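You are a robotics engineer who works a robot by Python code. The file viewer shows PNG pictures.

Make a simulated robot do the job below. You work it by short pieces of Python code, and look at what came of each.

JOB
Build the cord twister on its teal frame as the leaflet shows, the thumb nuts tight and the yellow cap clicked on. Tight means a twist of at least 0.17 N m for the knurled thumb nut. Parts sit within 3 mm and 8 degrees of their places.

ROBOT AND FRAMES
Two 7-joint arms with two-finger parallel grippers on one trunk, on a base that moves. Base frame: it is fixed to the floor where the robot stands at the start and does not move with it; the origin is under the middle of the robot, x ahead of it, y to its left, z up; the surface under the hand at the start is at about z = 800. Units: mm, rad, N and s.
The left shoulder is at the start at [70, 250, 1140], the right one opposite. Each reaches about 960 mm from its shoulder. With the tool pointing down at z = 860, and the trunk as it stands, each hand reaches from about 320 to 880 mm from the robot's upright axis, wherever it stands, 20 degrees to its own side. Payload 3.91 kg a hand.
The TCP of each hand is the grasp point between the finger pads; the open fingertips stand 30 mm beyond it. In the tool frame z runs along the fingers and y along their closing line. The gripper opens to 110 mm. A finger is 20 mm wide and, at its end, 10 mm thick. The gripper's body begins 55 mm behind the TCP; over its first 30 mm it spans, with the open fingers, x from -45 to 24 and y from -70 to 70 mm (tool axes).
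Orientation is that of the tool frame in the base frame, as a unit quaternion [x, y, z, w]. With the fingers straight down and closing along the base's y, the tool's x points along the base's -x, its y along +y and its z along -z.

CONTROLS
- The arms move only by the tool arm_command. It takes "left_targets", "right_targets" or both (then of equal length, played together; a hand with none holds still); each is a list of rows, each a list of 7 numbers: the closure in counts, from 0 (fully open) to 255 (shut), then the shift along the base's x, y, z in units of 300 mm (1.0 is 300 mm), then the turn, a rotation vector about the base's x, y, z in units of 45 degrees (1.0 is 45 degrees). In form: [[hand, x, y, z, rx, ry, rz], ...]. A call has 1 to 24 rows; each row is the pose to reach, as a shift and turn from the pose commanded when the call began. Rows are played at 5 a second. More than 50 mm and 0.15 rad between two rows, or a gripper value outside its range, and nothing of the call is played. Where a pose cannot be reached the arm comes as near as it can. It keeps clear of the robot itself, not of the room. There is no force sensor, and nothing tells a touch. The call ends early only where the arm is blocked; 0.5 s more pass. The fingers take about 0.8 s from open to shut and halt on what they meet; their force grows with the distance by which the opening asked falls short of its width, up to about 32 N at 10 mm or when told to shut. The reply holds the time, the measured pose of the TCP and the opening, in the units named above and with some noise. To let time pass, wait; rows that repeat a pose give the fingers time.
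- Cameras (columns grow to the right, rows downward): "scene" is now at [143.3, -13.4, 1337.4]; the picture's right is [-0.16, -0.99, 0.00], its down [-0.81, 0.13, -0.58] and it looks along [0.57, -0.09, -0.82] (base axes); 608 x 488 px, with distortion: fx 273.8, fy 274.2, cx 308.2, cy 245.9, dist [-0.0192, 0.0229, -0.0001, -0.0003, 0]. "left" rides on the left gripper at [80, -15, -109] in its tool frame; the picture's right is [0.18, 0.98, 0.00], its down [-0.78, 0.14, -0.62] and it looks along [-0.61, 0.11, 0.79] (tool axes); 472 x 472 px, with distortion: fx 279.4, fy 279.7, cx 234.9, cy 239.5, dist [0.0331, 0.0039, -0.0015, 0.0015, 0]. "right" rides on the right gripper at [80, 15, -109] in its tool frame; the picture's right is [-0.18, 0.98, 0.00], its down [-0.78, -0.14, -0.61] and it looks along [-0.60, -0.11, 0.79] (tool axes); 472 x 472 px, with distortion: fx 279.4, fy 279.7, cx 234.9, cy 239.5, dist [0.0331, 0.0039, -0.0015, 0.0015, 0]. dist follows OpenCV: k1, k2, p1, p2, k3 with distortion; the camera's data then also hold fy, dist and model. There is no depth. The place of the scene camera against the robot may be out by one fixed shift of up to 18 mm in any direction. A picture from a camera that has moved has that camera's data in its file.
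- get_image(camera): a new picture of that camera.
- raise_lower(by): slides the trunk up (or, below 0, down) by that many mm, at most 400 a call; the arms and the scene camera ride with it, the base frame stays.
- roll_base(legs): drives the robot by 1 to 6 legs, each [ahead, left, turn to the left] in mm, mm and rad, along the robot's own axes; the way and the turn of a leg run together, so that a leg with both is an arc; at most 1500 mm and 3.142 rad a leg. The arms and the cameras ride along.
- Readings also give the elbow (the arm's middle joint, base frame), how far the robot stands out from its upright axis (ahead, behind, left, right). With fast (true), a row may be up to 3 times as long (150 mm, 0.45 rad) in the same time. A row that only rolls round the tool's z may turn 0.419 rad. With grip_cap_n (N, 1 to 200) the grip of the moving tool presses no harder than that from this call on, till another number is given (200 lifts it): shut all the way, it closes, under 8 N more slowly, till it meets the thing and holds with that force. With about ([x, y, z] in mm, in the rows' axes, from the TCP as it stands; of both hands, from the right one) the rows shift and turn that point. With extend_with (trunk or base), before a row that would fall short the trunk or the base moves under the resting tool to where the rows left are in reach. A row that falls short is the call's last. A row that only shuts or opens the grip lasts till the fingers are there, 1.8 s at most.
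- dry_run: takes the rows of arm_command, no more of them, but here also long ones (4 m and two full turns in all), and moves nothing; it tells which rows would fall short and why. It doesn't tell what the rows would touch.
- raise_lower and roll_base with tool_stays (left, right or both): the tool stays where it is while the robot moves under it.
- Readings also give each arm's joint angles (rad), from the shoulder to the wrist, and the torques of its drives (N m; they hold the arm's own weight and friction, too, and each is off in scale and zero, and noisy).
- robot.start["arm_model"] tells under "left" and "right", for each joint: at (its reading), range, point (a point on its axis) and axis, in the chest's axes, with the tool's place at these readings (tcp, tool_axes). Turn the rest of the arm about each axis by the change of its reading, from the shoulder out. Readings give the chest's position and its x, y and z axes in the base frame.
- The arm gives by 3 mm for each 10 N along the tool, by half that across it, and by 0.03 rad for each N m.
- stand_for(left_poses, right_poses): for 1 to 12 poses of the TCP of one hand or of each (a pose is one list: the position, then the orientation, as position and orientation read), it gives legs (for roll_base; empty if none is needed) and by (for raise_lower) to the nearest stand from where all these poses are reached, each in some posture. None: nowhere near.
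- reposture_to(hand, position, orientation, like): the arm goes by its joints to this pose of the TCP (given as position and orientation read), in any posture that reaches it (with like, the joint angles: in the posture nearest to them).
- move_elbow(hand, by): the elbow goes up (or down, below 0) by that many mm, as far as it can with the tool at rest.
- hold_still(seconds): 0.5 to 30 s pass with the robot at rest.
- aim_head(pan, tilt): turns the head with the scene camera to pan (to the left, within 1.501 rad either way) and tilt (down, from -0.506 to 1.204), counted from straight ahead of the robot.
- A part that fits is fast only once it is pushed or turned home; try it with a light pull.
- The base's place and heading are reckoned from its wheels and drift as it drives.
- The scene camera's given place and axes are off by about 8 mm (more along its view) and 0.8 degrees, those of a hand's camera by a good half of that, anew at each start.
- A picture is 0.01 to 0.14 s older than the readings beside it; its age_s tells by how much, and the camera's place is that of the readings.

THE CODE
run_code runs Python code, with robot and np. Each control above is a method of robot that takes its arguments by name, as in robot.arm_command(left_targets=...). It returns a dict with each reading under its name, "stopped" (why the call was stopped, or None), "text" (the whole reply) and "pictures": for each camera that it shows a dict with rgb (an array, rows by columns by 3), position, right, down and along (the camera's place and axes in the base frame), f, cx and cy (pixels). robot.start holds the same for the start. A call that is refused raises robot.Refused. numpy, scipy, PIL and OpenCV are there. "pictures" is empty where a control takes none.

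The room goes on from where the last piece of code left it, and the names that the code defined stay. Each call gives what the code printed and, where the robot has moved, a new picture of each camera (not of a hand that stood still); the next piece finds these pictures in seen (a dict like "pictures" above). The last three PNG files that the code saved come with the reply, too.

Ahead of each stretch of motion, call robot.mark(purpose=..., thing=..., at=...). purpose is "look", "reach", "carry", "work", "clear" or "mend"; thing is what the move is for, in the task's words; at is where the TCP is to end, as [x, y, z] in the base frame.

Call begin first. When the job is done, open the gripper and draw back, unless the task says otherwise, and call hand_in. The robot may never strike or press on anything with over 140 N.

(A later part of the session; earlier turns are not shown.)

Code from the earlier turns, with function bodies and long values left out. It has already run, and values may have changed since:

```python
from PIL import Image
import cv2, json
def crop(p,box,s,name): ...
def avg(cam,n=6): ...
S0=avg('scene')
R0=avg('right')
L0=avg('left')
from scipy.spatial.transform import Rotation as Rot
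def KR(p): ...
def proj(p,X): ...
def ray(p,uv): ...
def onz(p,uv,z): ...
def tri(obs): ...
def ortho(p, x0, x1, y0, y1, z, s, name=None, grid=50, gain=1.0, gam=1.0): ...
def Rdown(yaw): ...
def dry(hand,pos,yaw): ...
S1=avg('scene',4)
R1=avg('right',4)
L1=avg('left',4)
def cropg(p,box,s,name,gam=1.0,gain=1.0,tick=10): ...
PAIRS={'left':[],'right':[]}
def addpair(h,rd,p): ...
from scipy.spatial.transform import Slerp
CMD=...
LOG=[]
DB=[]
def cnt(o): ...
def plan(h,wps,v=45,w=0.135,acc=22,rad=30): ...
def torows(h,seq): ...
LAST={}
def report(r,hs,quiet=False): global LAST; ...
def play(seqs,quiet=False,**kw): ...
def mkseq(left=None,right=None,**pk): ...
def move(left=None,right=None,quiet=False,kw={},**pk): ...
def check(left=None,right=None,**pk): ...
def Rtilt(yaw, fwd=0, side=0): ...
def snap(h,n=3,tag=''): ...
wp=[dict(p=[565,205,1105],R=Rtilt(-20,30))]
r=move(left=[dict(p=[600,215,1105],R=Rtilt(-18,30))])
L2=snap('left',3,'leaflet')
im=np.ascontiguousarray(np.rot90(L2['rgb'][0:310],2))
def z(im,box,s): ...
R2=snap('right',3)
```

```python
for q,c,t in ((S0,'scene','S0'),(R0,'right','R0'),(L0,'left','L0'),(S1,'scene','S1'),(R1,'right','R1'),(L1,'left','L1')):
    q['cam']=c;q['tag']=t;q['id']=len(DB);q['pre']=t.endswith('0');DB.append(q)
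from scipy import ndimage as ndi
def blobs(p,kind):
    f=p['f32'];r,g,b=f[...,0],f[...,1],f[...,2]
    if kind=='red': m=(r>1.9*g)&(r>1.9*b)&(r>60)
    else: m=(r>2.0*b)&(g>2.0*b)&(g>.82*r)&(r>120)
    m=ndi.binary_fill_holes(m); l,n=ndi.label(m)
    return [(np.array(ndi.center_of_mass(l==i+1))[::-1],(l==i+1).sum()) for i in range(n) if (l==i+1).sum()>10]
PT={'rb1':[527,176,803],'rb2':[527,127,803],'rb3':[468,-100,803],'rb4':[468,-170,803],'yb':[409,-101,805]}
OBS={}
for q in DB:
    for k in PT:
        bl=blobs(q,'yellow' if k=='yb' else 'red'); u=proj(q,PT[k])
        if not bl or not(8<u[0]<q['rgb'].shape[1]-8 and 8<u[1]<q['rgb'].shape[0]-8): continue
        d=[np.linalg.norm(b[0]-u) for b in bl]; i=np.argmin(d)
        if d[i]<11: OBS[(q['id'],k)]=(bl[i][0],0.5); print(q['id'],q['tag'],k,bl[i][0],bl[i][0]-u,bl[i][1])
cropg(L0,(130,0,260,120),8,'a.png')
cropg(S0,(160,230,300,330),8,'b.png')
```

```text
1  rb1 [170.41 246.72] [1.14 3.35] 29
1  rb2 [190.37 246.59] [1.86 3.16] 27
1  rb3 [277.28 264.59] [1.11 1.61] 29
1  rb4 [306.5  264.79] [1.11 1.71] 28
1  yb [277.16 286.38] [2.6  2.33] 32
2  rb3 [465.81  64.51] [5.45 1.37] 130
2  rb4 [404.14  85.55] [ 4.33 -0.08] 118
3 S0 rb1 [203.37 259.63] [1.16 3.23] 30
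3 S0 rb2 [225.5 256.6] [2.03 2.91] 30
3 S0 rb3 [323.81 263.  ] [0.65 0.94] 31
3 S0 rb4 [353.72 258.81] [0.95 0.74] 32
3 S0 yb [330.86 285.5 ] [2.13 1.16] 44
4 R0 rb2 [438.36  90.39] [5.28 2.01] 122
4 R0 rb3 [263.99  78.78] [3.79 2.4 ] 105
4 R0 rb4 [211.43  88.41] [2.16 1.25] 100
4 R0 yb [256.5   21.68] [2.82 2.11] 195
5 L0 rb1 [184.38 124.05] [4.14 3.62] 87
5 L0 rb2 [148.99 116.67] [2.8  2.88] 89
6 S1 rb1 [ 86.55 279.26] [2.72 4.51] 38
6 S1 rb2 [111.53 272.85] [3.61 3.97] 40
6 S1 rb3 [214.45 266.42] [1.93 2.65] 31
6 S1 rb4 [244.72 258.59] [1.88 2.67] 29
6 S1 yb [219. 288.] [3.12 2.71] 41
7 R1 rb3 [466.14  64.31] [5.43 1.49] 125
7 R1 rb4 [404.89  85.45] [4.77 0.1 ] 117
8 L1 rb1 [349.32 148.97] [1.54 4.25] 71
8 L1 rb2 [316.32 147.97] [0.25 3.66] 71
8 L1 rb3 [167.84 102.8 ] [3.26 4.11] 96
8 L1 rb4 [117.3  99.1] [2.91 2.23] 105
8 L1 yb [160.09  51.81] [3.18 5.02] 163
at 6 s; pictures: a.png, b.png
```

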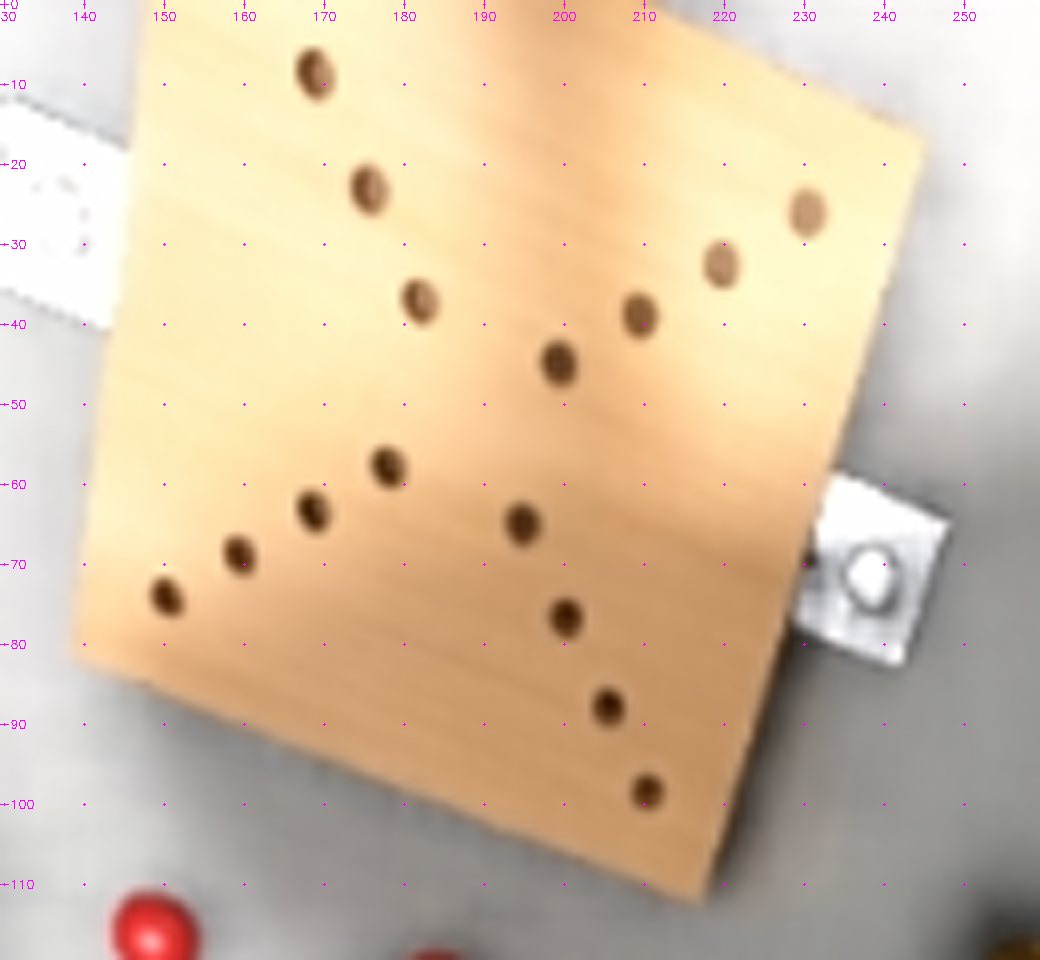

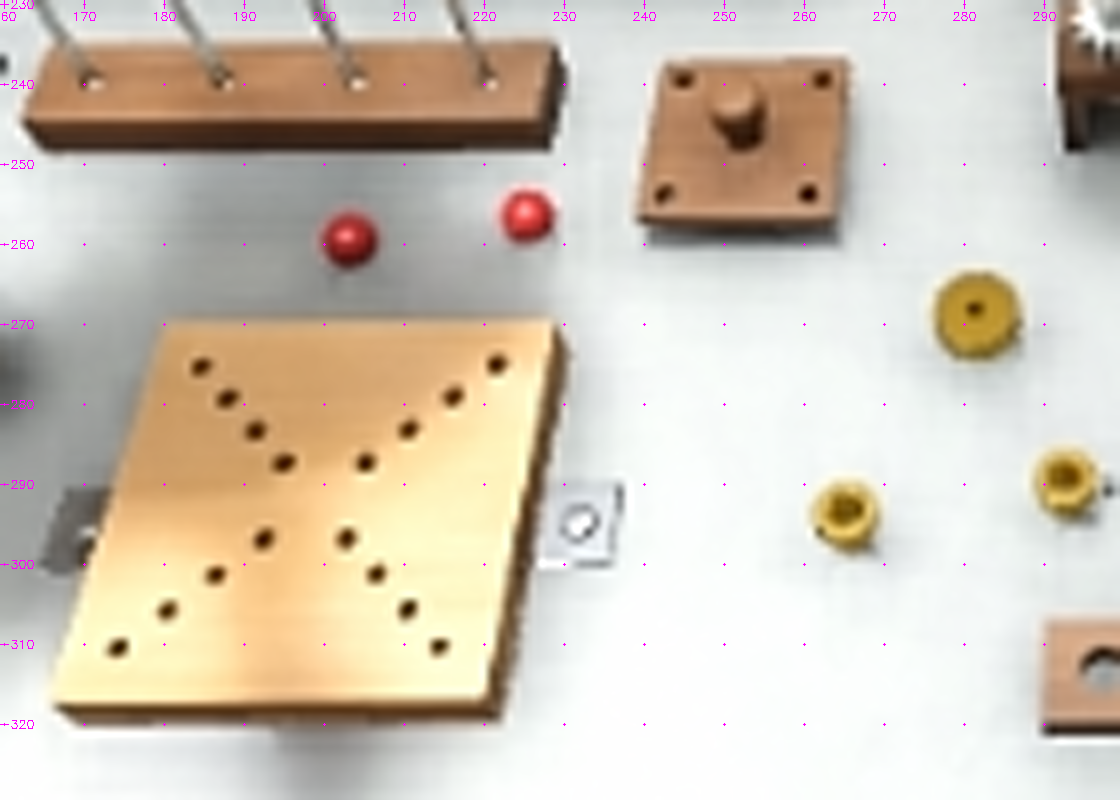

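```python
import scipy.sparse as sp, scipy.sparse.linalg as spl
PAR={};PRI={};PF={};GEO={}
def par(n,v,s=None,mean=None):
    PAR[n]=np.array(v,float).reshape(-1); PRI[n]=(PAR[n].copy() if mean is None else np.array(mean,float).reshape(-1),np.ones(len(PAR[n]))*(50. if s is None else np.array(s,float)))
def point(n,deps,fn,geo=None): PF[n]=(deps,fn); GEO[n]=geo
def X(n): d,f=PF[n]; return np.array(f(*[PAR[k] for k in d]),float)
def free(n,xyz,geo=None,s=50): par('p_'+n,xyz,s); point(n,['p_'+n],lambda a:a,geo)
def freez(n,xy,zn,geo=None,dz=0): par('p_'+n,xy[:2]); point(n,['p_'+n,zn],lambda a,z,dz=dz:[a[0],a[1],z[0]+dz],geo)
def loc(a,u,v,w=0):
    c,s=np.cos(a[3]),np.sin(a[3]); return [a[0]+c*u-s*v,a[1]+s*u+c*v,a[2]+w]
par('c_scene',[0]*6,[6,6,9,.012,.012,.012]);par('c_left',[0]*6,[3.5,3.5,5,.007,.007,.007]);par('c_right',[0]*6,[3.5,3.5,5,.007,.007,.007])
par('pre',[0]*6,[6,6,.7,.0015,.0015,.012])
VS=[.5,.5,.5,.0012,.0012,.0012]
def pose(q,useview=True):
    K,R,c,d=KR(q); R=R.T
    a=PAR['c_'+q['cam']]
    if useview and 'v%d'%q['id'] in PAR: a=a+PAR['v%d'%q['id']]
    c=c+R@a[:3]; R=R@Rot.from_rotvec(a[3:]).as_matrix()
    if q.get('pre'):
        b=PAR['pre'];B=Rot.from_rotvec(b[3:]).as_matrix(); c=B@c+b[:3];R=B@R
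    return R,c
def cal(q,useview=True):
    R,c=pose(q,useview); p=dict(q); p.update(position=c,right=R[:,0],down=R[:,1],along=R[:,2]); return p
def ba(it=4,verbose=True,only=None):
    global COV,IDX
    ob={k:v for k,v in OBS.items() if only is None or k[0] in only}
    vids=sorted({k[0] for k in ob})
    for i in vids:
        if 'v%d'%i not in PAR: par('v%d'%i,[0]*6,DB[i].get('vs',VS))
    names=list(PAR); off={};n=0
    for k in names: off[k]=n;n+=len(PAR[k])
    IDX=off
    for _ in range(it):
        XP={};JP={}
        for pn in {k[1] for k in ob}:
            XP[pn]=X(pn);JP[pn]=[]
            for dn in PF[pn][0]:
                for j in range(len(PAR[dn])):
                    PAR[dn][j]+=1e-5; JP[pn].append((off[dn]+j,(X(pn)-XP[pn])/1e-5)); PAR[dn][j]-=1e-5
        H=np.zeros((n,n));g=np.zeros(n);res={}
        for i in vids:
            q=DB[i];ks=[k[1] for k in ob if k[0]==i];XX=np.array([XP[k] for k in ks]);p=cal(q);u=proj(p,XX)
            dX=np.stack([(proj(p,XX+np.eye(3)[j]*1e-3)-u)/1e-3 for j in range(3)],-1)
            cols=[];Js=[]
            for dn in ['v%d'%i]+(['pre'] if q.get('pre') else []):
                for j in range(6):
                    e=1e-3 if j<3 else 1e-6; PAR[dn][j]+=e; J=(proj(cal(q),XX)-u)/e; PAR[dn][j]-=e
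                    cols.append(off[dn]+j);Js.append(J)
                    if dn!='pre': cols.append(off['c_'+q['cam']]+j);Js.append(J)
            Js=np.stack(Js,-1)
            for m,k in enumerate(ks):
                uv,sg=ob[(i,k)]; e=u[m]-uv; res[(i,k)]=e
                w=1/(sg*sg)/max(1,np.linalg.norm(e)/sg/1.5)
                cc=np.array(cols+[a for a,b in JP[k]]);J=np.concatenate([Js[m],dX[m]@np.array([b for a,b in JP[k]]).T],1)
                H[np.ix_(cc,cc)]+=w*J.T@J; g[cc]+=w*J.T@e
        for k in names:
            m,s=PRI[k];ii=np.arange(off[k],off[k]+len(m));H[ii,ii]+=1/s**2;g[ii]+=(PAR[k]-m)/s**2
        dx=-np.linalg.solve(H,g)
        for k in names: PAR[k]+=dx[off[k]:off[k]+len(PAR[k])]
    COV=np.linalg.inv(H)
    if verbose:
        e=np.array(list(res.values())); print('BA obs',len(e),'rms',np.sqrt((e**2).mean()).round(3),'big',[(k,v.round(1).tolist()) for k,v in res.items() if np.linalg.norm(v)>max(.9,2.5*ob[k][1])][:12])
    return res
def show(*ns):
    for k in ns:
        s=np.sqrt(np.diag(COV)[IDX[k]:IDX[k]+len(PAR[k])]); f=np.ones(len(s))
        if len(s)==6: f[3:]=1000
        if len(s)==4: f[3]=180/np.pi
        print(k,PAR[k]*f,'+-',s*f)
def contour(p,C,r,kind='circle',n=48,a0=0,a1=2*np.pi,normal=(0,0,1)):
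    C=np.array(C,float); a=np.linspace(a0,a1,n,endpoint=False)
    if kind=='ball':
        v=C-p['position'];D=np.linalg.norm(v);v/=D; C=C-v*r*r/D; r=r*np.sqrt(1-r*r/D/D)
    else: v=np.array(normal,float)
    e1=np.array([1.,0,0])-v[0]*v;e1/=np.linalg.norm(e1);e2=np.cross(v,e1)
    f=lambda a:proj(p,C+r*(np.cos(a)[:,None]*e1+np.sin(a)[:,None]*e2))
    u=f(a);t=f(a+1e-3)-u;t/=np.linalg.norm(t,axis=1)[:,None];nn=np.c_[t[:,1],-t[:,0]]
    nn*=np.sign(((u-proj(p,C))*nn).sum(1))[:,None]
    return u,nn
def edges(p,u,nn,w=2.,ch=None,sign=0):
    s=np.arange(-w-1,w+1.01,.125); pts=(u[:,None]+s[None,:,None]*nn[:,None]).astype(np.float32)
    im=p['f32'] if ch is None else (p['f32']@np.array(ch,np.float32))[...,None]
    pr=np.stack([ndi.map_coordinates(im[...,c],[pts[...,1],pts[...,0]],order=3,mode='nearest') for c in range(im.shape[2])],-1)
    g=ndi.gaussian_filter1d(pr,3,axis=1,order=1)*8
    g=np.linalg.norm(g,axis=2) if not sign else sign*g.sum(2)
    g2=g[:,8:-8]*(1-.25*(s[8:-8]/w)**2); i=np.argmax(g2,1)+8; 
    for _ in range(4):
        k=np.arange(len(u)); i=np.clip(i+(g[k,i+1]>g[k,i]).astype(int)-(g[k,i-1]>g[k,i]).astype(int),6,len(s)-7)
    a,b,c=g[k,i-1],g[k,i],g[k,i+1]; d=s[i]+.125*np.clip(.5*(a-c)/(a-2*b+c-1e-9),-1,1)
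    H_,W_=im.shape[:2]; ok=(i>6)&(i<len(s)-7)&(u[:,0]>2)&(u[:,1]>2)&(u[:,0]<W_-3)&(u[:,1]<H_-3)
    return d,b*ok
def fitc(p,C,r,kind='circle',w=2.,ch=None,sign=0,n=40,its=3):
    u,nn=contour(p,C,r,kind,n); x=np.zeros(3)
    for it in range(its):
        d,g=edges(p,u+x[:2]+x[2]*nn,nn,w if it==0 else min(w,1.5),ch,sign); A=np.c_[nn,np.ones(len(u))]
        W=np.clip(g/(np.median(g)+1e-6),0,1)**2*(g>3); y=np.zeros(3)
        for k in range(8):
            e=d-A@y; ww=W/(1+(e/(1. if k<2 else .3))**2); y=np.linalg.solve(A.T@(A*ww[:,None])+np.eye(3)*1e-2,A.T@(ww*d))
        x+=y
    e=d-A@y; inl=((np.abs(e)<.4)&(g>4)).mean()
    return proj(p,C)+x[:2],x,inl
par('zrb',[803]);
for k in ('rb1','rb2','rb3','rb4'): freez(k,PT[k],'zrb',('ball',7.2))
free('yb',PT['yb'],('ball',9))
par('F',[359,-267,875,-.157],[50,50,50,.3]);par('Fr',[30.])
for k,(a,b) in {'hF':(1,0),'hL':(0,1),'hN':(-1,0),'hR':(0,-1)}.items(): point(k,['F','Fr'],lambda F,r,a=a,b=b:loc(F,a*r[0],b*r[0]),('circle',6.5))
par('W',[440,175,812,-.157],[50,50,50,.3]);par('Wr',[10,10.])
for a in (1,-1):
    for b in (1,-1):
        for j in range(4): point('w%d%d%d'%(a,b,j),['W','Wr'],lambda W,r,a=a,b=b,j=j:loc(W,a*(r[0]+j*r[1]),b*(r[0]+j*r[1])),('circle',2.7))
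def man(q,k,uv,s=.6): OBS[(q['id'],k)]=(np.array(uv,float),s)
for k,uv in {'w113':(184.7,275.3),'w1-13':(221.6,275),'w-113':(174.3,310.4),'w-1-13':(214.4,310.3),'w110':(195,287.3),'hF':(417,263.2),'hL':(405.2,276.5),'hR':(436,276.5),'hN':(424.6,290.4)}.items(): man(S0,k,uv)
for k,uv in {'w113':(210.4,98.4),'w1-13':(150.4,74),'w-113':(230.4,26),'w-1-13':(168.8,8.6),'w110':(194.8,65)}.items(): man(L0,k,uv)
for k,uv in {'w113':(385,122),'w1-13':(330.5,110.5),'w-113':(421,52),'w-1-13':(359,38)}.items(): man(L1,k,uv)
for k,uv in {'hF':(293.3,255.5),'hR':(310.2,266),'hL':(280,270),'hN':(297.2,281.2)}.items(): man(S1,k,uv)
for k,uv in {'hF':(335.3,57.3),'hR':(306.2,27.3),'hL':(370,12.5)}.items(): man(R1,k,uv)
man(R0,'hF',(92.3,36.7))
ba(6); show('c_scene','c_left','c_right','pre','F','Fr','W','Wr','zrb','p_yb')
```

```text
BA obs 56 rms 1.563 big [((5, 'w-1-13'), [-6.9, -15.0])]
c_scene [-2.66 -1.7  -5.62  4.57 -1.61 14.57] +- [2.98 3.86 3.43 6.21 4.18 3.92]
c_left [ 0.19  0.11 -4.12  3.53 -1.05 -5.11] +- [2.84 2.79 3.47 5.79 5.03 4.36]
c_right [-1.75 -1.72  4.56  2.05  0.12 -2.11] +- [2.71 2.75 3.45 5.91 5.   4.29]
pre [-0.32  2.05  0.04 -0.07 -0.15 -4.7 ] +- [1.58 2.53 0.64 1.44 1.32 2.36]
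F [ 361.66 -264.23  876.85   -9.75] +- [3.05 2.57 5.06 0.53]
Fr [30.07] +- [0.4]
W [438.4  181.21 814.19  -9.76] +- [3.94 4.36 5.8  0.37]
Wr [10.89 10.04] +- [0.49 0.2 ]
zrb [803.3] +- [5.9]
p_yb [ 410.48 -100.67  802.49] +- [3.5  2.55 5.95]
at 6 s; pictures: none, as the robot has not moved
```

```python
del OBS[(5,'w-1-13')]
def fingermask(q):
    return None
def auto(q,names=None,w=2.,minl=.6,useview=True,verbose=False,mx=None):
    p=cal(q,useview); out=[]
    for k in (names or [k for k in PF if GEO[k]]):
        C=X(k); kind,r=GEO[k][:2]
        if (C-p['position'])@p['along']<30: continue
        u=proj(p,C); H_,W_=q['rgb'].shape[:2]; rp=r*p['f']/((C-p['position'])@p['along'])
        if not(rp*.7+2<u[0]<W_-rp*.7-2 and rp*.7+2<u[1]<H_-rp*.7-2) or rp<1.1: continue
        if q['cam']!='scene' and u[1]>285: continue
        uv,x,inl=fitc(p,C,r,kind,w=min(w,max(1.2,rp*.7)))
        ok=inl>=minl and abs(x[2])<.6+.04*rp and np.linalg.norm(x[:2])<(mx or w+1)
        if ok: OBS[(q['id'],k)]=(uv,.15 if inl>.85 else .25)
        else: OBS.pop((q['id'],k),None)
        out.append((k,x,inl,ok,rp))
        if verbose: print(q['id'],k,x,round(inl,2),ok,round(rp,1))
    return out
ba(3,False)
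for q in DB:
    o=auto(q); print(q['id'],q['tag'],[(k,round(x[2],2),round(i,2),int(ok)) for k,x,i,ok,rp in o if not k.startswith('w') or k=='w113'],sum(a[3] for a in o))
ba(3);show('c_scene','c_left','c_right','pre','F','Fr','W','Wr','zrb','p_yb')
print('B1',onz(cal(L0),(257.5,123.3),812),tri([(cal(L0),(257.5,123.3)),(cal(L1),(425.8,136.3))]))
```

```text
0 leaflet [] 0
1  [('rb1', np.float64(0.12), np.float64(0.85), 1), ('rb2', np.float64(0.2), np.float64(0.82), 1), ('rb3', np.float64(0.27), np.float64(1.0), 1), ('rb4', np.float64(0.28), np.float64(1.0), 1), ('yb', np.float64(0.18), np.float64(1.0), 1), ('hF', np.float64(-0.99), np.float64(1.0), 0), ('hL', np.float64(-0.23), np.float64(1.0), 1), ('hN', np.float64(-0.19), np.float64(1.0), 1), ('hR', np.float64(-0.24), np.float64(1.0), 1), ('w113', np.float64(-0.09), np.float64(1.0), 1)] 24
2  [('rb3', np.float64(0.19), np.float64(0.45), 0), ('rb4', np.float64(0.38), np.float64(0.95), 1), ('hF', np.float64(-0.62), np.float64(1.0), 1), ('hL', np.float64(-0.21), np.float64(0.88), 1), ('hR', np.float64(-0.6), np.float64(1.0), 1)] 4
3 S0 [('rb1', np.float64(0.22), np.float64(0.92), 1), ('rb2', np.float64(0.22), np.float64(1.0), 1), ('rb3', np.float64(0.31), np.float64(0.92), 1), ('rb4', np.float64(-0.18), np.float64(0.48), 0), ('yb', np.float64(-0.46), np.float64(0.9), 1), ('hF', np.float64(-0.21), np.float64(0.8), 1), ('hL', np.float64(-0.2), np.float64(1.0), 1), ('hN', np.float64(-0.19), np.float64(1.0), 1), ('hR', np.float64(-0.17), np.float64(0.9), 1), ('w113', np.float64(-0.11), np.float64(1.0), 1)] 24
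4 R0 [('rb2', np.float64(0.48), np.float64(0.82), 1), ('rb3', np.float64(0.27), np.float64(1.0), 1), ('rb4', np.float64(0.28), np.float64(1.0), 1), ('yb', np.float64(-0.21), np.float64(0.82), 1), ('hF', np.float64(-0.64), np.float64(1.0), 1)] 6
5 L0 [('rb1', np.float64(0.32), np.float64(1.0), 1), ('rb2', np.float64(0.33), np.float64(1.0), 1), ('w113', np.float64(-0.08), np.float64(1.0), 1)] 17
6 S1 [('rb1', np.float64(0.24), np.float64(1.0), 1), ('rb2', np.float64(0.29), np.float64(1.0), 1), ('rb3', np.float64(0.25), np.float64(1.0), 1), ('rb4', np.float64(0.27), np.float64(1.0), 1), ('yb', np.float64(0.03), np.float64(0.9), 1), ('hF', np.float64(-0.33), np.float64(0.82), 1), ('hL', np.float64(-0.23), np.float64(1.0), 1), ('hN', np.float64(-0.24), np.float64(1.0), 1), ('hR', np.float64(-0.19), np.float64(1.0), 1), ('w113', np.float64(-0.08), np.float64(1.0), 1)] 25
7 R1 [('rb4', np.float64(0.34), np.float64(1.0), 1), ('hF', np.float64(-0.65), np.float64(1.0), 1), ('hL', np.float64(-0.22), np.float64(0.85), 1), ('hR', np.float64(-0.63), np.float64(1.0), 1)] 4
8 L1 [('rb1', np.float64(0.34), np.float64(1.0), 1), ('rb2', np.float64(0.3), np.float64(1.0), 1), ('rb3', np.float64(0.39), np.float64(1.0), 1), ('rb4', np.float64(0.5), np.float64(0.9), 1), ('yb', np.float64(-0.8), np.float64(1.0), 1), ('w113', np.float64(-0.34), np.float64(1.0), 1)] 21
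BA obs 126 rms 0.084 big []
c_scene [-3.53 -0.79 -6.9   4.57 -0.94 16.41] +- [2.12 2.29 2.94 2.2  2.86 3.34]
c_left [ 0.23  0.24 -4.74  3.56  0.96 -3.7 ] +- [2.42 2.49 3.3  3.11 3.22 3.44]
c_right [-1.77 -1.87  4.86  3.52  0.63 -1.8 ] +- [2.43 2.48 3.28 4.09 3.54 3.57]
pre [ 0.05  2.89  0.14 -0.29  0.07 -4.87] +- [1.43 2.17 0.55 1.25 1.07 1.11]
F [ 361.59 -263.81  874.84   -9.75] +- [2.74 2.26 4.76 0.25]
Fr [30.19] +- [0.28]
W [438.5  182.93 814.09  -9.8 ] +- [3.55 3.72 5.29 0.24]
Wr [11.05 10.06] +- [0.11 0.09]
zrb [801.85] +- [5.39]
p_yb [410.34 -99.8  802.03] +- [3.09 2.14 5.38]
B1 [506.53 288.17 812.  ] (array([508.38, 288.99, 805.11]), [[-0.0, 0.1], [0.0, -0.1]])
at 6 s; pictures: none, as the robot has not moved
```

```python
for k in ('hF','hL','hN','hR'): GEO[k]=('circle',6.0)
for k in ('rb1','rb2','rb3','rb4'): GEO[k]=('ball',7.7)
for k in PF:
    if k[0]=='w': GEO[k]=('circle',2.5)
wp=[dict(p=[507,288,920],R=Rtilt(-10),o=44)]
robot.mark(purpose='reach',thing='bushing',at=[507,288,832])
r=move(left=wp)
q=snap('left',3,'B1a')
o=auto(q,w=3); print([(k,x.round(1).tolist(),float(round(i,2)),int(ok)) for k,x,i,ok,rp in o])
cropg(q,(130,40,350,300),5,'a.png')
```

```text
left t=8.2 cmd [507. 288. 920.] err [-2.3 -1.   1.5] rot(mrad) [-4. -2. -4.] open 44.1 
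  q [1.286, 1.491, -1.339, 1.843, 1.538, -1.52, 0.332] tau [12.95, 4.58, 12.4, -0.06, -0.07, -0.18, -0.05] chest [-49.0, -169.4, 1141.7]
[('rb1', [-3.7, 0.3, 0.3], 0.8, 1), ('rb2', [-4.1, -0.5, 1.1], 0.55, 0), ('w110', [-4.6, -1.0, 0.1], 0.55, 0), ('w111', [-4.4, -0.8, 0.3], 1.0, 0), ('w112', [-4.0, -0.6, 0.3], 1.0, 0), ('w113', [-3.7, -0.3, 0.2], 1.0, 1), ('w1-10', [1.5, 1.1, -1.3], 0.32, 0), ('w1-11', [3.3, 1.9, 0.8], 0.25, 0), ('w1-12', [0.6, 0.6, -1.3], 0.25, 0), ('w1-13', [0.6, 0.5, -0.9], 0.28, 0), ('w-110', [-4.5, -0.1, -2.4], 0.12, 0), ('w-111', [-5.2, -2.4, 0.4], 0.95, 0), ('w-1-10', [2.0, 1.0, -0.5], 0.18, 0)]
at 8 s; pictures: scene, left, a.png
```

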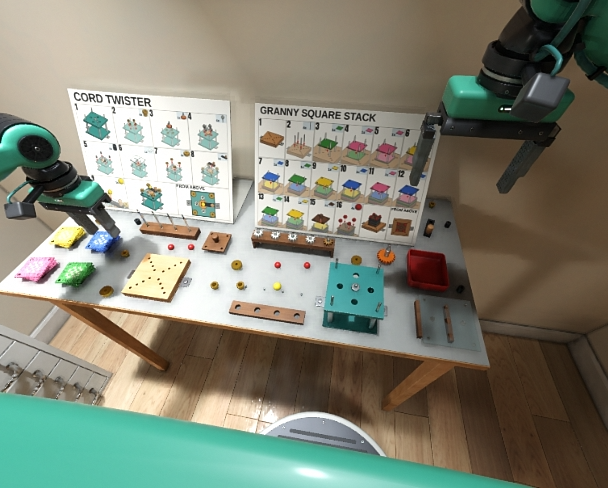

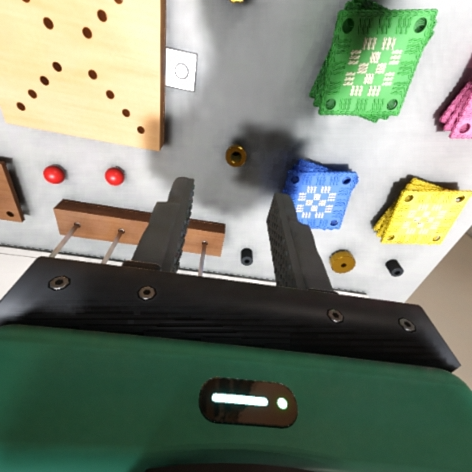

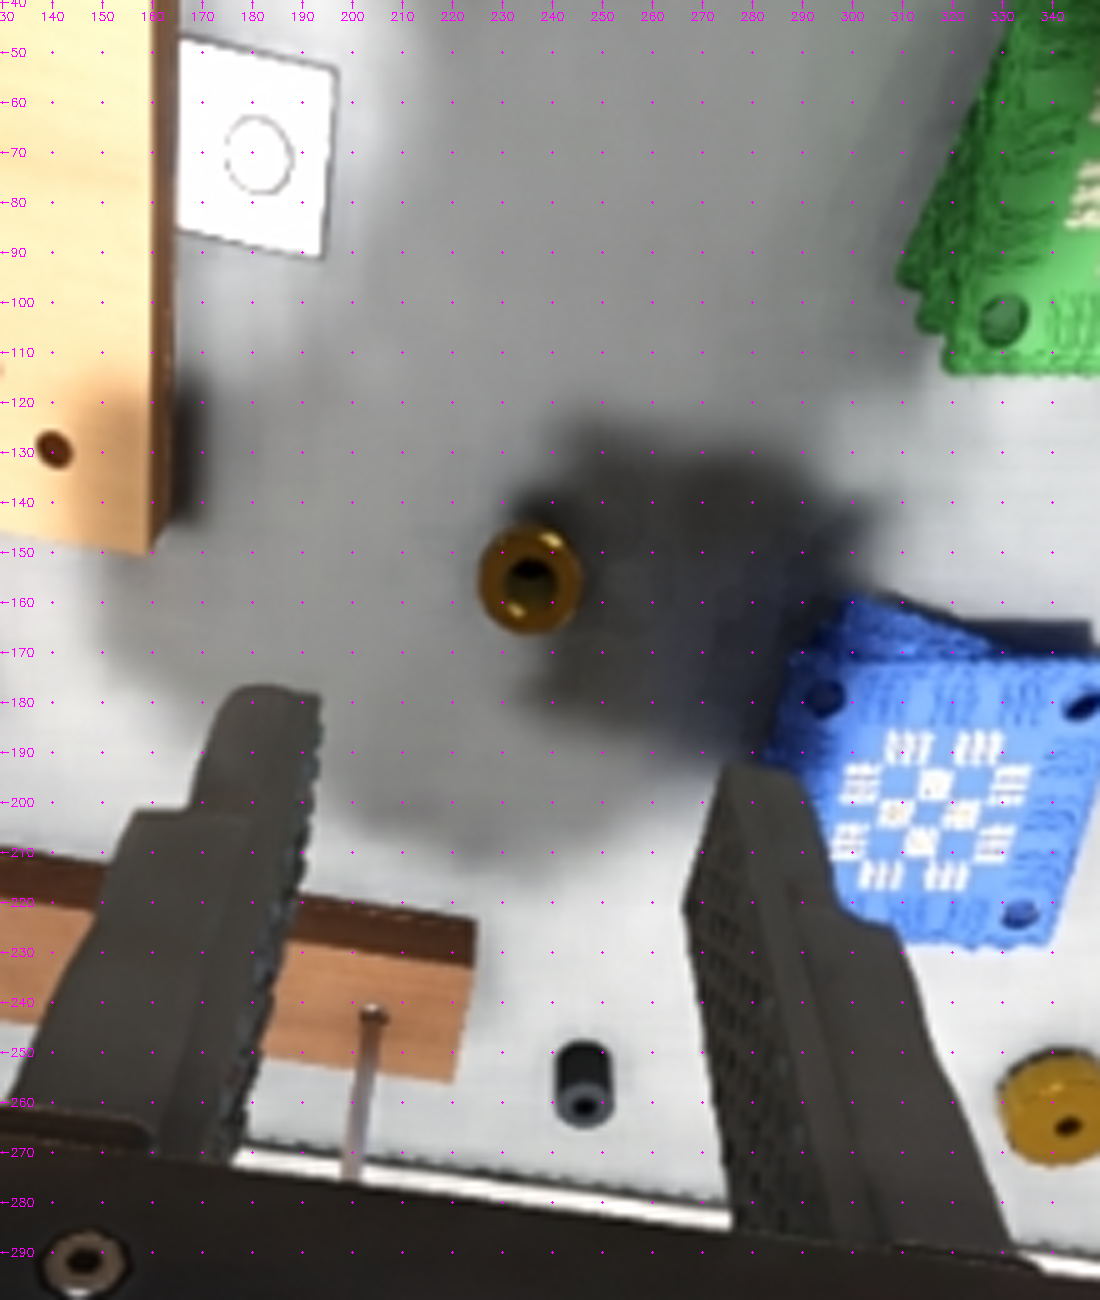

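```python
def pr(o): print([(k,x.round(1).tolist(),float(round(i,2)),int(ok)) for k,x,i,ok,rp in o])
def reg(q,w=4,verbose=True):
    o=auto(q,w=w,mx=8,minl=.75)
    if sum(a[3] for a in o)>0:
        ba(2,False); o=auto(q,w=2); ba(2,False); o=auto(q,w=1.5); ba(2,verbose)
        if verbose: print([k for k,x,i,ok,rp in o if ok]); show('v%d'%q['id'])
reg(q); show('c_left','W','zrb','F')
for t,R in PAIRS['left']: print(t,np.round(R.T,4).tolist())
# finger corners in tool frame from the picture
MT={'left':np.array([80.,-15,-109]),'right':np.array([80.,15,-109])}
def mountR(h):
    s=1 if h=='left' else -1
    M=np.array([[s*.1785,.9839,0],[-.7755,s*.1407,-.6155],[-.6056,s*.1099,.7882]]); u,_,vt=np.linalg.svd(M); return (u@vt).T
def toolcam(h):
    a=PAR['c_'+h];R=mountR(h);c=MT[h]+R@a[:3];R=R@Rot.from_rotvec(a[3:]).as_matrix()
    p={k:DB[0][k] for k in ('f','fy','cx','cy','dist')};p.update(position=c,right=R[:,0],down=R[:,1],along=R[:,2]);return p
def toolpose(q,useview=True):
    h=q['cam'];R,c=pose(q,useview);tc=toolcam(h);Rc=np.array([tc['right'],tc['down'],tc['along']]).T
    Rt=R@Rc.T; return c-Rt@tc['position'],Rot.from_matrix(Rt)
tc=toolcam('left')
for o in (44,110):
    print(o,proj(tc,[[10,o/2,30],[-10,o/2,30],[10,-o/2,30],[-10,-o/2,30],[10,o/2+10,30],[10,-o/2-10,30]]).tolist())
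a=cropg(L2,(90,150,180,270),8,None,gam=.6);b=cropg(L2,(300,185,390,305),8,None,gam=.6)
Image.fromarray(np.hstack([a,b])).save('a.png')
```

```text
BA obs 139 rms 0.08 big []
['rb1', 'rb2', 'w110', 'w111', 'w112', 'w113', 'w1-10', 'w1-11', 'w1-12', 'w1-13', 'w-110', 'w-111', 'w-1-10']
v9 [-0.16 -0.2   0.31  0.18  0.44 -0.09] +- [0.47 0.46 0.46 1.11 1.05 1.01]
c_left [-1.4  -0.63 -6.13  4.61  3.77 -3.58] +- [2.   2.24 2.95 2.28 1.98 2.3 ]
W [435.74 180.83 818.72  -9.73] +- [2.26 2.01 3.   0.15]
zrb [806.61] +- [3.02]
F [ 360.1  -262.03  878.74   -9.67] +- [2.17 1.87 2.99 0.18]
[  78.71  -15.41 -107.11] [[0.1773, 0.9841, -0.0004], [-0.7752, 0.1394, -0.6162], [-0.6064, 0.1096, 0.7876]]
[  80.11  -14.09 -108.02] [[0.1793, 0.9838, 0.0001], [-0.7759, 0.1415, -0.6148], [-0.6048, 0.1101, 0.7887]]
44 [[277.6730149227901, 197.00972428045011], [268.7691124476734, 224.9785846631006], [202.06531644504824, 184.34667933500327], [198.36532289786084, 214.03353716968405], [294.2729538227141, 199.7469774548256], [184.1932919102928, 181.3062734664307]]
110 [[331.78691129564675, 205.8759054697424], [319.2823560519282, 232.7404532809099], [141.91008848965214, 174.04038330724234], [142.58189493341558, 205.25586180252884], [347.84127833026514, 208.4746473674319], [122.95241940945029, 170.74926006907674]]
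at 8 s; pictures: a.png
```

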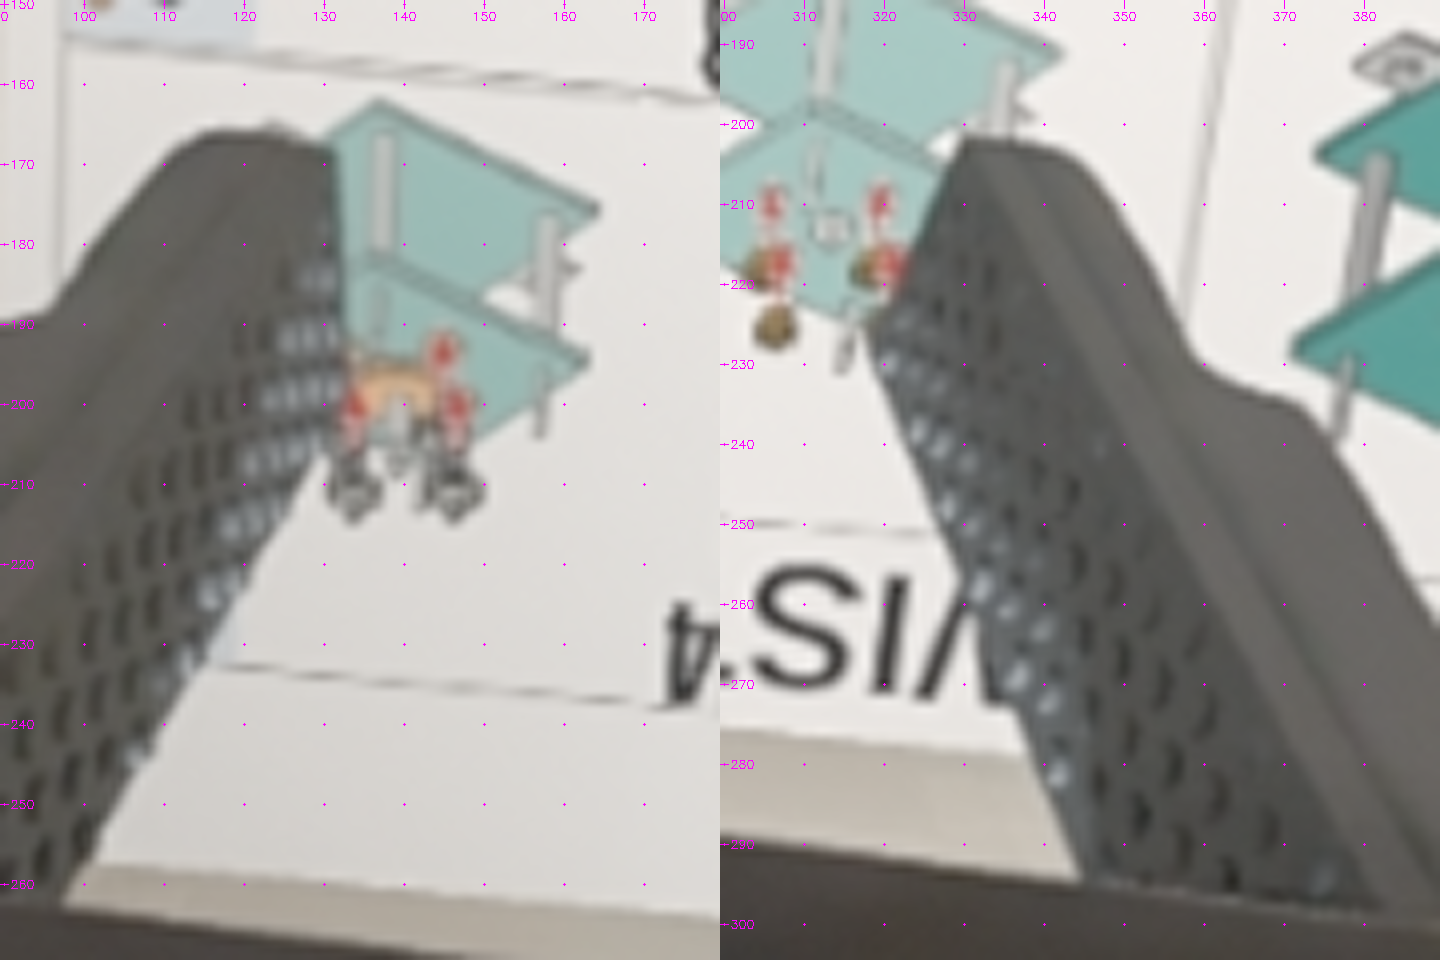

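```python
def pairs(h,last=99):
    out=[]
    for q in DB:
        if q['cam']==h and 'rd' in q:
            K,R,c,d=KR(q);t,Rt,o=q['rd'];Rt=Rt.as_matrix()
            out.append(np.r_[Rt.T@(c-t),Rot.from_matrix(Rt.T@R.T@mountR(h).T).as_rotvec()*1000])
    return np.array(out)[-last:]
print(pairs('left'));print(pairs('right'))
print(LAST['pictures'].keys())
a=cropg(q,(160,165,220,235),10,None,gam=.7,tick=5);b=cropg(q,(250,180,310,250),10,None,gam=.7,tick=5)
Image.fromarray(np.hstack([a,b])).save('a.png')
a=cropg(R0,(90,195,150,265),10,None,gam=.6,tick=5);b=cropg(R0,(315,160,375,230),10,None,gam=.6,tick=5)
Image.fromarray(np.hstack([a,b])).save('b.png')
```

```text
[[  81.06  -14.48 -107.89   -0.79   -0.39   -1.49]
 [  80.48  -14.76 -109.53    2.81    1.1    -0.63]]
[[  81.07   14.99 -109.03    0.52   -3.15    0.78]]
dict_keys([])
at 8 s; pictures: a.png, b.png
```

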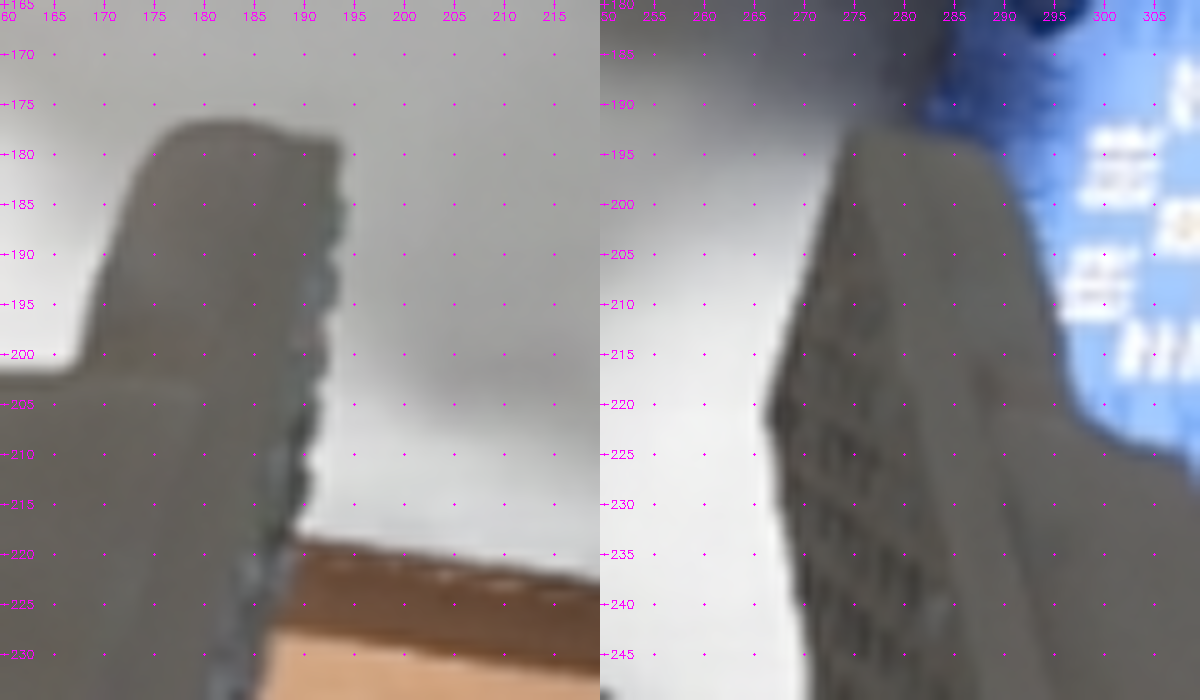

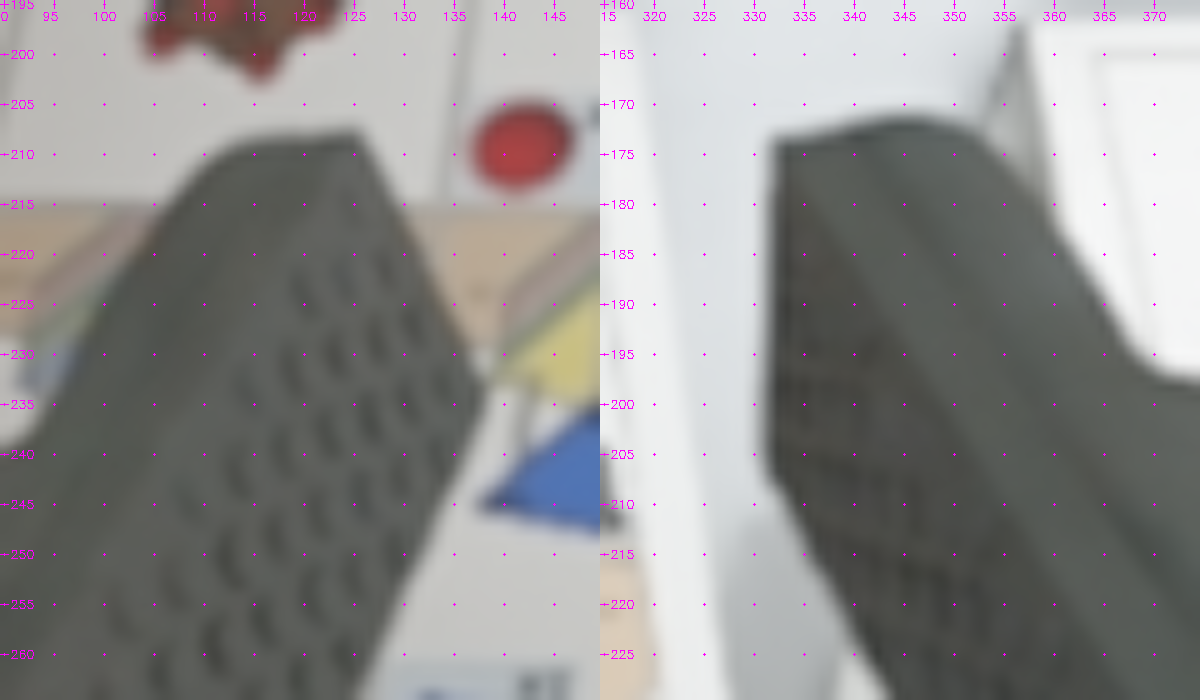

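```python
TV={}
for h in ('left','right'):
    R=mountR(h);p={k:DB[0][k] for k in ('f','fy','cx','cy','dist')};p.update(position=MT[h],right=R[:,0],down=R[:,1],along=R[:,2],cam=h,tag='tool',id=len(DB),vs=[.35,.35,.35,.0005,.0005,.0005],tool=True)
    DB.append(p);TV[h]=p
par('fg',[9.5,0,30],[1,.5,.7])
def fobs(h,o,sx,sy,uv,s=.5):
    n='f%g_%d_%d'%(o,sx,sy); point(n,['fg'],lambda f,o=o,sx=sx,sy=sy:[sx*f[0],sy*(o/2+f[1]),f[2]]); man(TV[h],n,uv,s)
fobs('left',110,1,1,(330,201.5));fobs('left',110,-1,1,(317.6,225.7),.8);fobs('left',110,1,-1,(131.2,167.8))
fobs('left',44.1,1,1,(274.2,192));fobs('left',44.1,-1,1,(266,220.5),.8);fobs('left',44.1,1,-1,(193.8,178.3))
fobs('right',110,1,1,(331.8,173.2));fobs('right',110,-1,1,(331.2,206.5),.8);fobs('right',110,1,-1,(125.7,207.6));fobs('right',110,-1,-1,(138.3,234),.8)
res=ba(4);show('c_left','c_right','fg','F','W','zrb')
print({k:v.round(1).tolist() for k,v in res.items() if k[1][0]=='f'})
def toolcam(h): return cal(TV[h])
p=cal(q); print(onz(p,(235.6,156),815))
def overlay(q,circs,box,s,name,gam=.8,lines=(),useview=True,tick=10):
    p=q if q.get('iscal') else cal(q,useview); c=cropg(q,box,s,None,gam=gam,tick=tick)
    T=lambda u:np.round(((u-np.array(box[:2])+.5)*s-.5)*8).astype(np.int32)
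    for cc in circs:
        u,_=contour(p,cc[0],cc[1],cc[2] if len(cc)>2 else 'circle',60)
        for a in T(u): cv2.circle(c,tuple(int(x) for x in a),6,(0,255,0),-1,cv2.LINE_AA,3)
    for l in lines: cv2.polylines(c,[T(proj(p,np.array(l)))],False,(255,0,0),1,cv2.LINE_AA,3)
    if name: Image.fromarray(c).save(name)
    return c
cropg(q,(215,135,260,178),20,'a.png',gam=.6,tick=5)
```

```text
BA obs 149 rms 0.174 big [((10, 'f110_-1_1'), [0.2, 2.1])]
c_left [ 1.96  2.   -1.28  5.83  2.01 -2.07] +- [0.46 0.66 1.13 2.08 1.57 1.45]
c_right [ 3.49 -3.02  5.7   1.83  0.1  -0.71] +- [0.53 0.74 1.03 2.99 2.   1.56]
fg [ 9.48  0.57 29.97] +- [0.16 0.26 0.68]
F [ 363.39 -259.45  876.21   -9.81] +- [0.73 0.59 1.25 0.13]
W [440.38 184.02 815.89  -9.86] +- [0.78 0.55 1.32 0.09]
zrb [803.72] +- [1.34]
{(10, 'f110_1_1'): [-0.1, -0.4], (10, 'f110_-1_1'): [0.2, 2.1], (10, 'f110_1_-1'): [0.3, 0.0], (10, 'f44.1_1_1'): [-0.0, 0.0], (10, 'f44.1_-1_1'): [-0.2, -0.7], (10, 'f44.1_1_-1'): [0.0, 0.2], (11, 'f110_1_1'): [0.3, 0.4], (11, 'f110_-1_1'): [-0.4, -0.9], (11, 'f110_1_-1'): [-0.4, -0.3], (11, 'f110_-1_-1'): [0.5, 0.5]}
[507.5 288.8 815. ]
at 8 s; pictures: a.png
```

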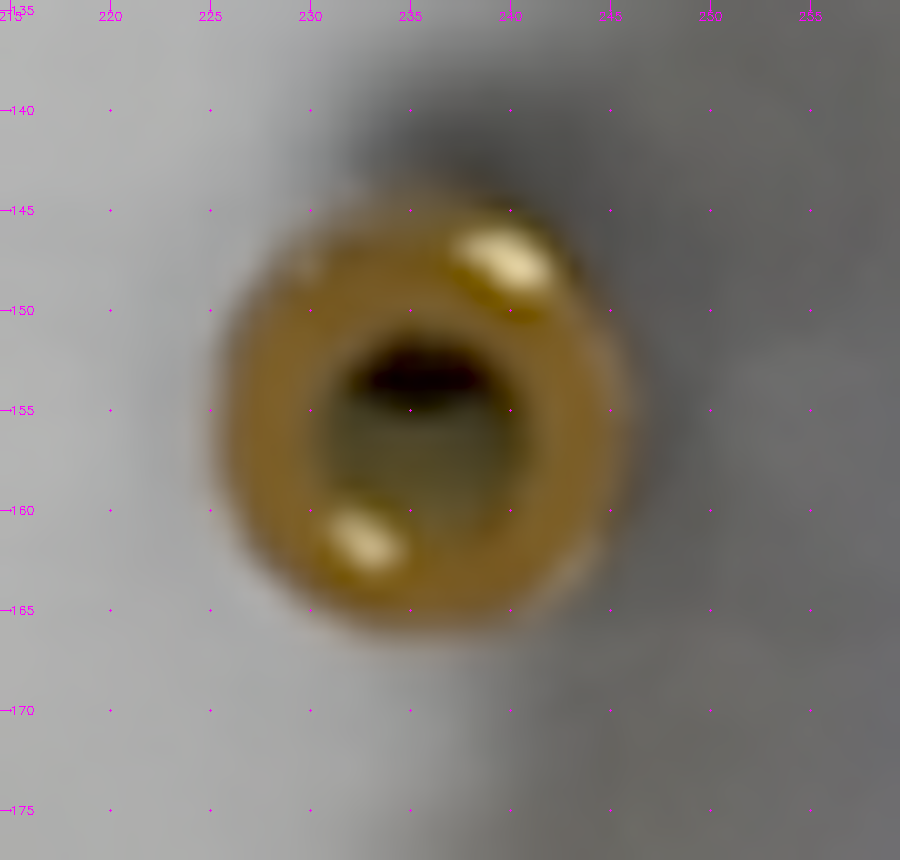

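```python
def err(q):
    P,R=toolpose(q); return P-q['cmd'][0],R*q['cmd'][1].inv()
def W_(q,p,R=None,**k):
    e,eR=err(q); d=dict(p=np.array(p,float)-e,**k)
    if R is not None: d['R']=eR.inv()*R
    return d
def status(q):
    P,R=toolpose(q);e,eR=err(q); print('id',q['id'],'TCP',P,'z-axis',(R.apply([0,0,1])*1000).round(1),'yaw',round(yawof(R),2),'| err',e,(eR.as_rotvec()*1000).round(1),'rd-err',q['rd'][0]-P)
def yawof(R): x=R.apply([-1,0,0]); return np.degrees(np.arctan2(x[1],x[0]))
status(q)
B1=tri([(cal(q),(235.6,156.4)),(cal(L0),(257.5,123.3)),(cal(L1),(425.8,136.3))]);print(B1)
B1=onz(cal(q),(235.6,156.4),808.5);print(B1)
r=move(left=[W_(q,[B1[0],B1[1],850],Rtilt(-10),o=34)])
q=snap('left',3,'B1b');reg(q);status(q)
cropg(q,(190,150,290,240),10,'a.png',gam=.6,tick=5)
```

```text
id 9 TCP [503.99 287.   921.42] z-axis [   -0.     -6.2 -1000. ] yaw -10.17 | err [-3.01 -1.    1.42] [-6.2  0.  -2.9] rd-err [ 0.71 -0.    0.08]
(array([509.89, 288.9 , 807.97]), [[0.1, -0.8], [-0.2, 0.2], [0.1, 0.2]])
[510.34 288.79 808.5 ]
left t=10.1 cmd [513.36 289.79 848.58] err [-1.26  0.91  3.42] rot(mrad) [-2.  4. -5.] open 33.8 
  q [1.176, 1.449, -1.391, 1.785, 1.473, -1.375, 0.323] tau [12.55, 6.11, 11.95, 0.71, 0.0, -0.15, -0.05] chest [-49.0, -169.4, 1141.8]
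BA obs 154 rms 0.171 big [((10, 'f110_-1_1'), [0.2, 2.0])]
['rb1', 'w110', 'w111', 'w112', 'w113']
v12 [-0.34 -0.14  0.01  0.41 -0.02 -0.03] +- [0.38 0.37 0.38 1.1  1.12 1.09]
id 12 TCP [511.4  290.22 851.1 ] z-axis [   -1.2     3.7 -1000. ] yaw -10.13 | err [-1.96  0.43  2.52] [-2.5  1.2 -5.2] rd-err [0.7  0.48 0.9 ]
at 10 s; pictures: scene, left, a.png
```

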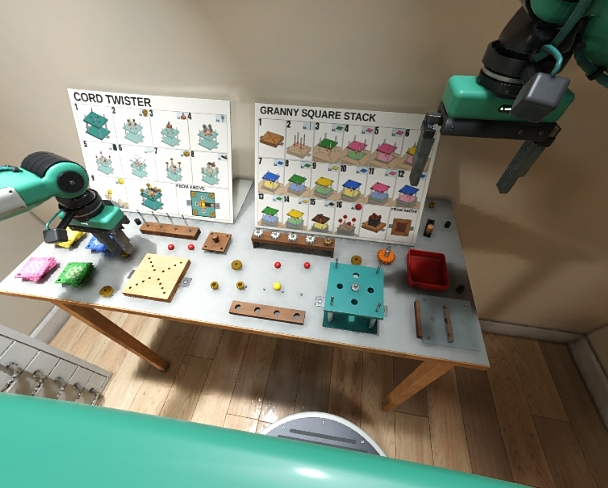

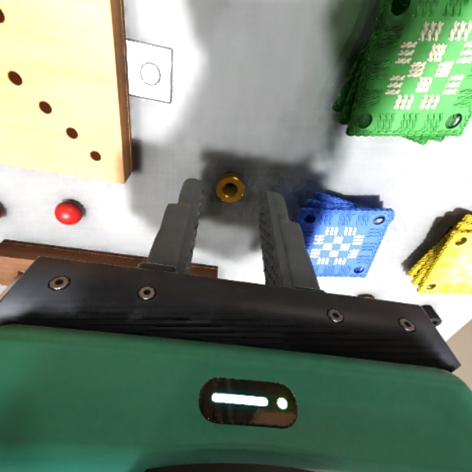

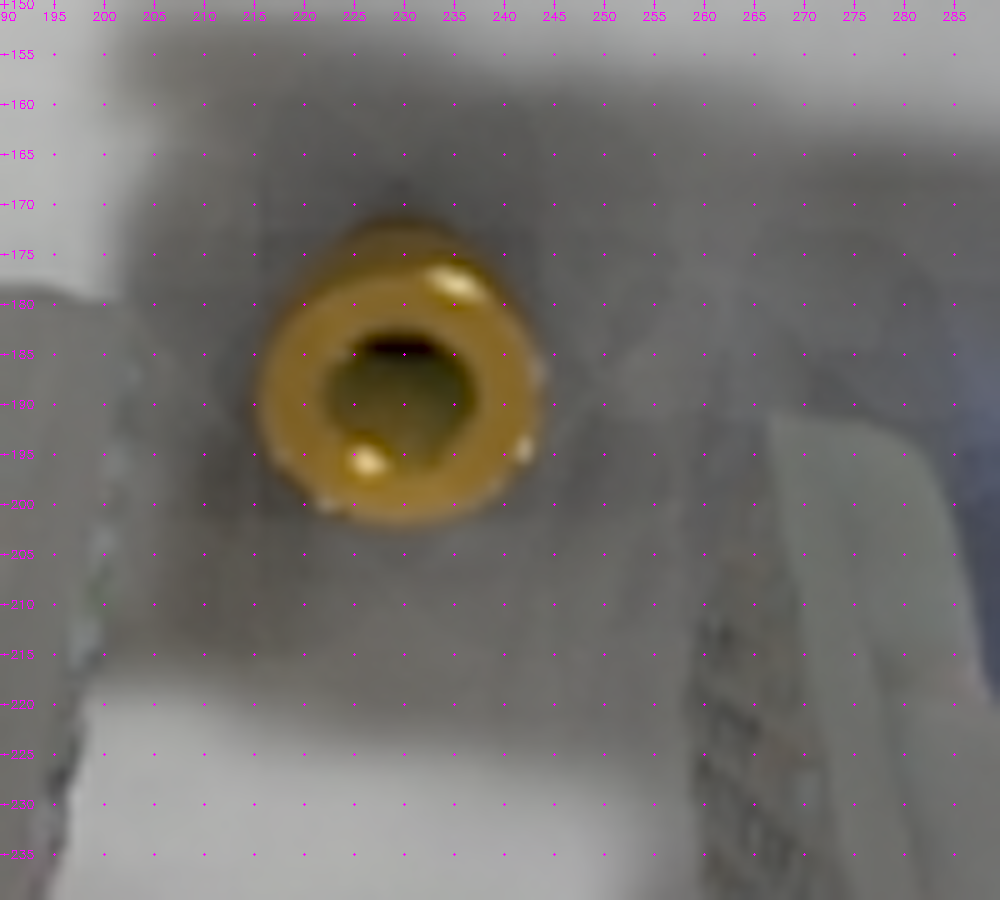

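```python
for qq,C in ((DB[9],B1),(DB[12],B1)):
    p=cal(qq); print(fitc(p,C,4.2,w=2.5), fitc(p,C,8,w=2.5,ch=[1,0,-1],sign=-1))
uA=fitc(cal(DB[9]),B1,4.2,w=2.5)[0];uB=fitc(cal(DB[12]),B1,4.2,w=2.5)[0]
T=tri([(cal(DB[9]),uA),(cal(DB[12]),uB)]);print(T)
C=onz(cal(DB[12]),uB,809);print(C)
dz=np.array([0,0,1.])
a=overlay(DB[12],[(C,4.2),(C,8),(C-5*dz,8),(C-13*dz,5.7)],(205,160,255,210),14,None,gam=.55,tick=5)
b=overlay(L1,[(C,8),(C-5*dz,8),(C-13*dz,5.7)],(412,122,440,150),25,None,gam=.7,tick=5)
Image.fromarray(np.hstack([a,b])).save('a.png')
cropg(S1,(135,285,195,320),20,'b.png',tick=5)
show('F','W','zrb','c_left')
```

```text
(array([235.79, 156.5 ]), array([0.61, 0.29, 0.14]), np.float64(0.85)) (array([235.64, 156.06]), array([ 0.45, -0.15,  0.68]), np.float64(0.8))
(array([229.79, 189.16]), array([0.59, 0.79, 0.37]), np.float64(0.75)) (array([229.61, 189.2 ]), array([0.41, 0.83, 0.97]), np.float64(0.8))
(array([509.68, 289.24, 810.82]), [[-0.1, -0.0], [0.1, 0.0]])
[510.61 289.15 809.  ]
F [ 363.49 -259.39  876.12   -9.8 ] +- [0.71 0.57 1.2  0.13]
W [440.53 184.28 815.73  -9.86] +- [0.69 0.47 1.23 0.09]
zrb [803.66] +- [1.25]
c_left [ 1.87  1.98 -1.3   5.63  2.48 -1.85] +- [0.45 0.64 1.12 1.83 1.48 1.42]
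at 10 s; pictures: a.png, b.png
```

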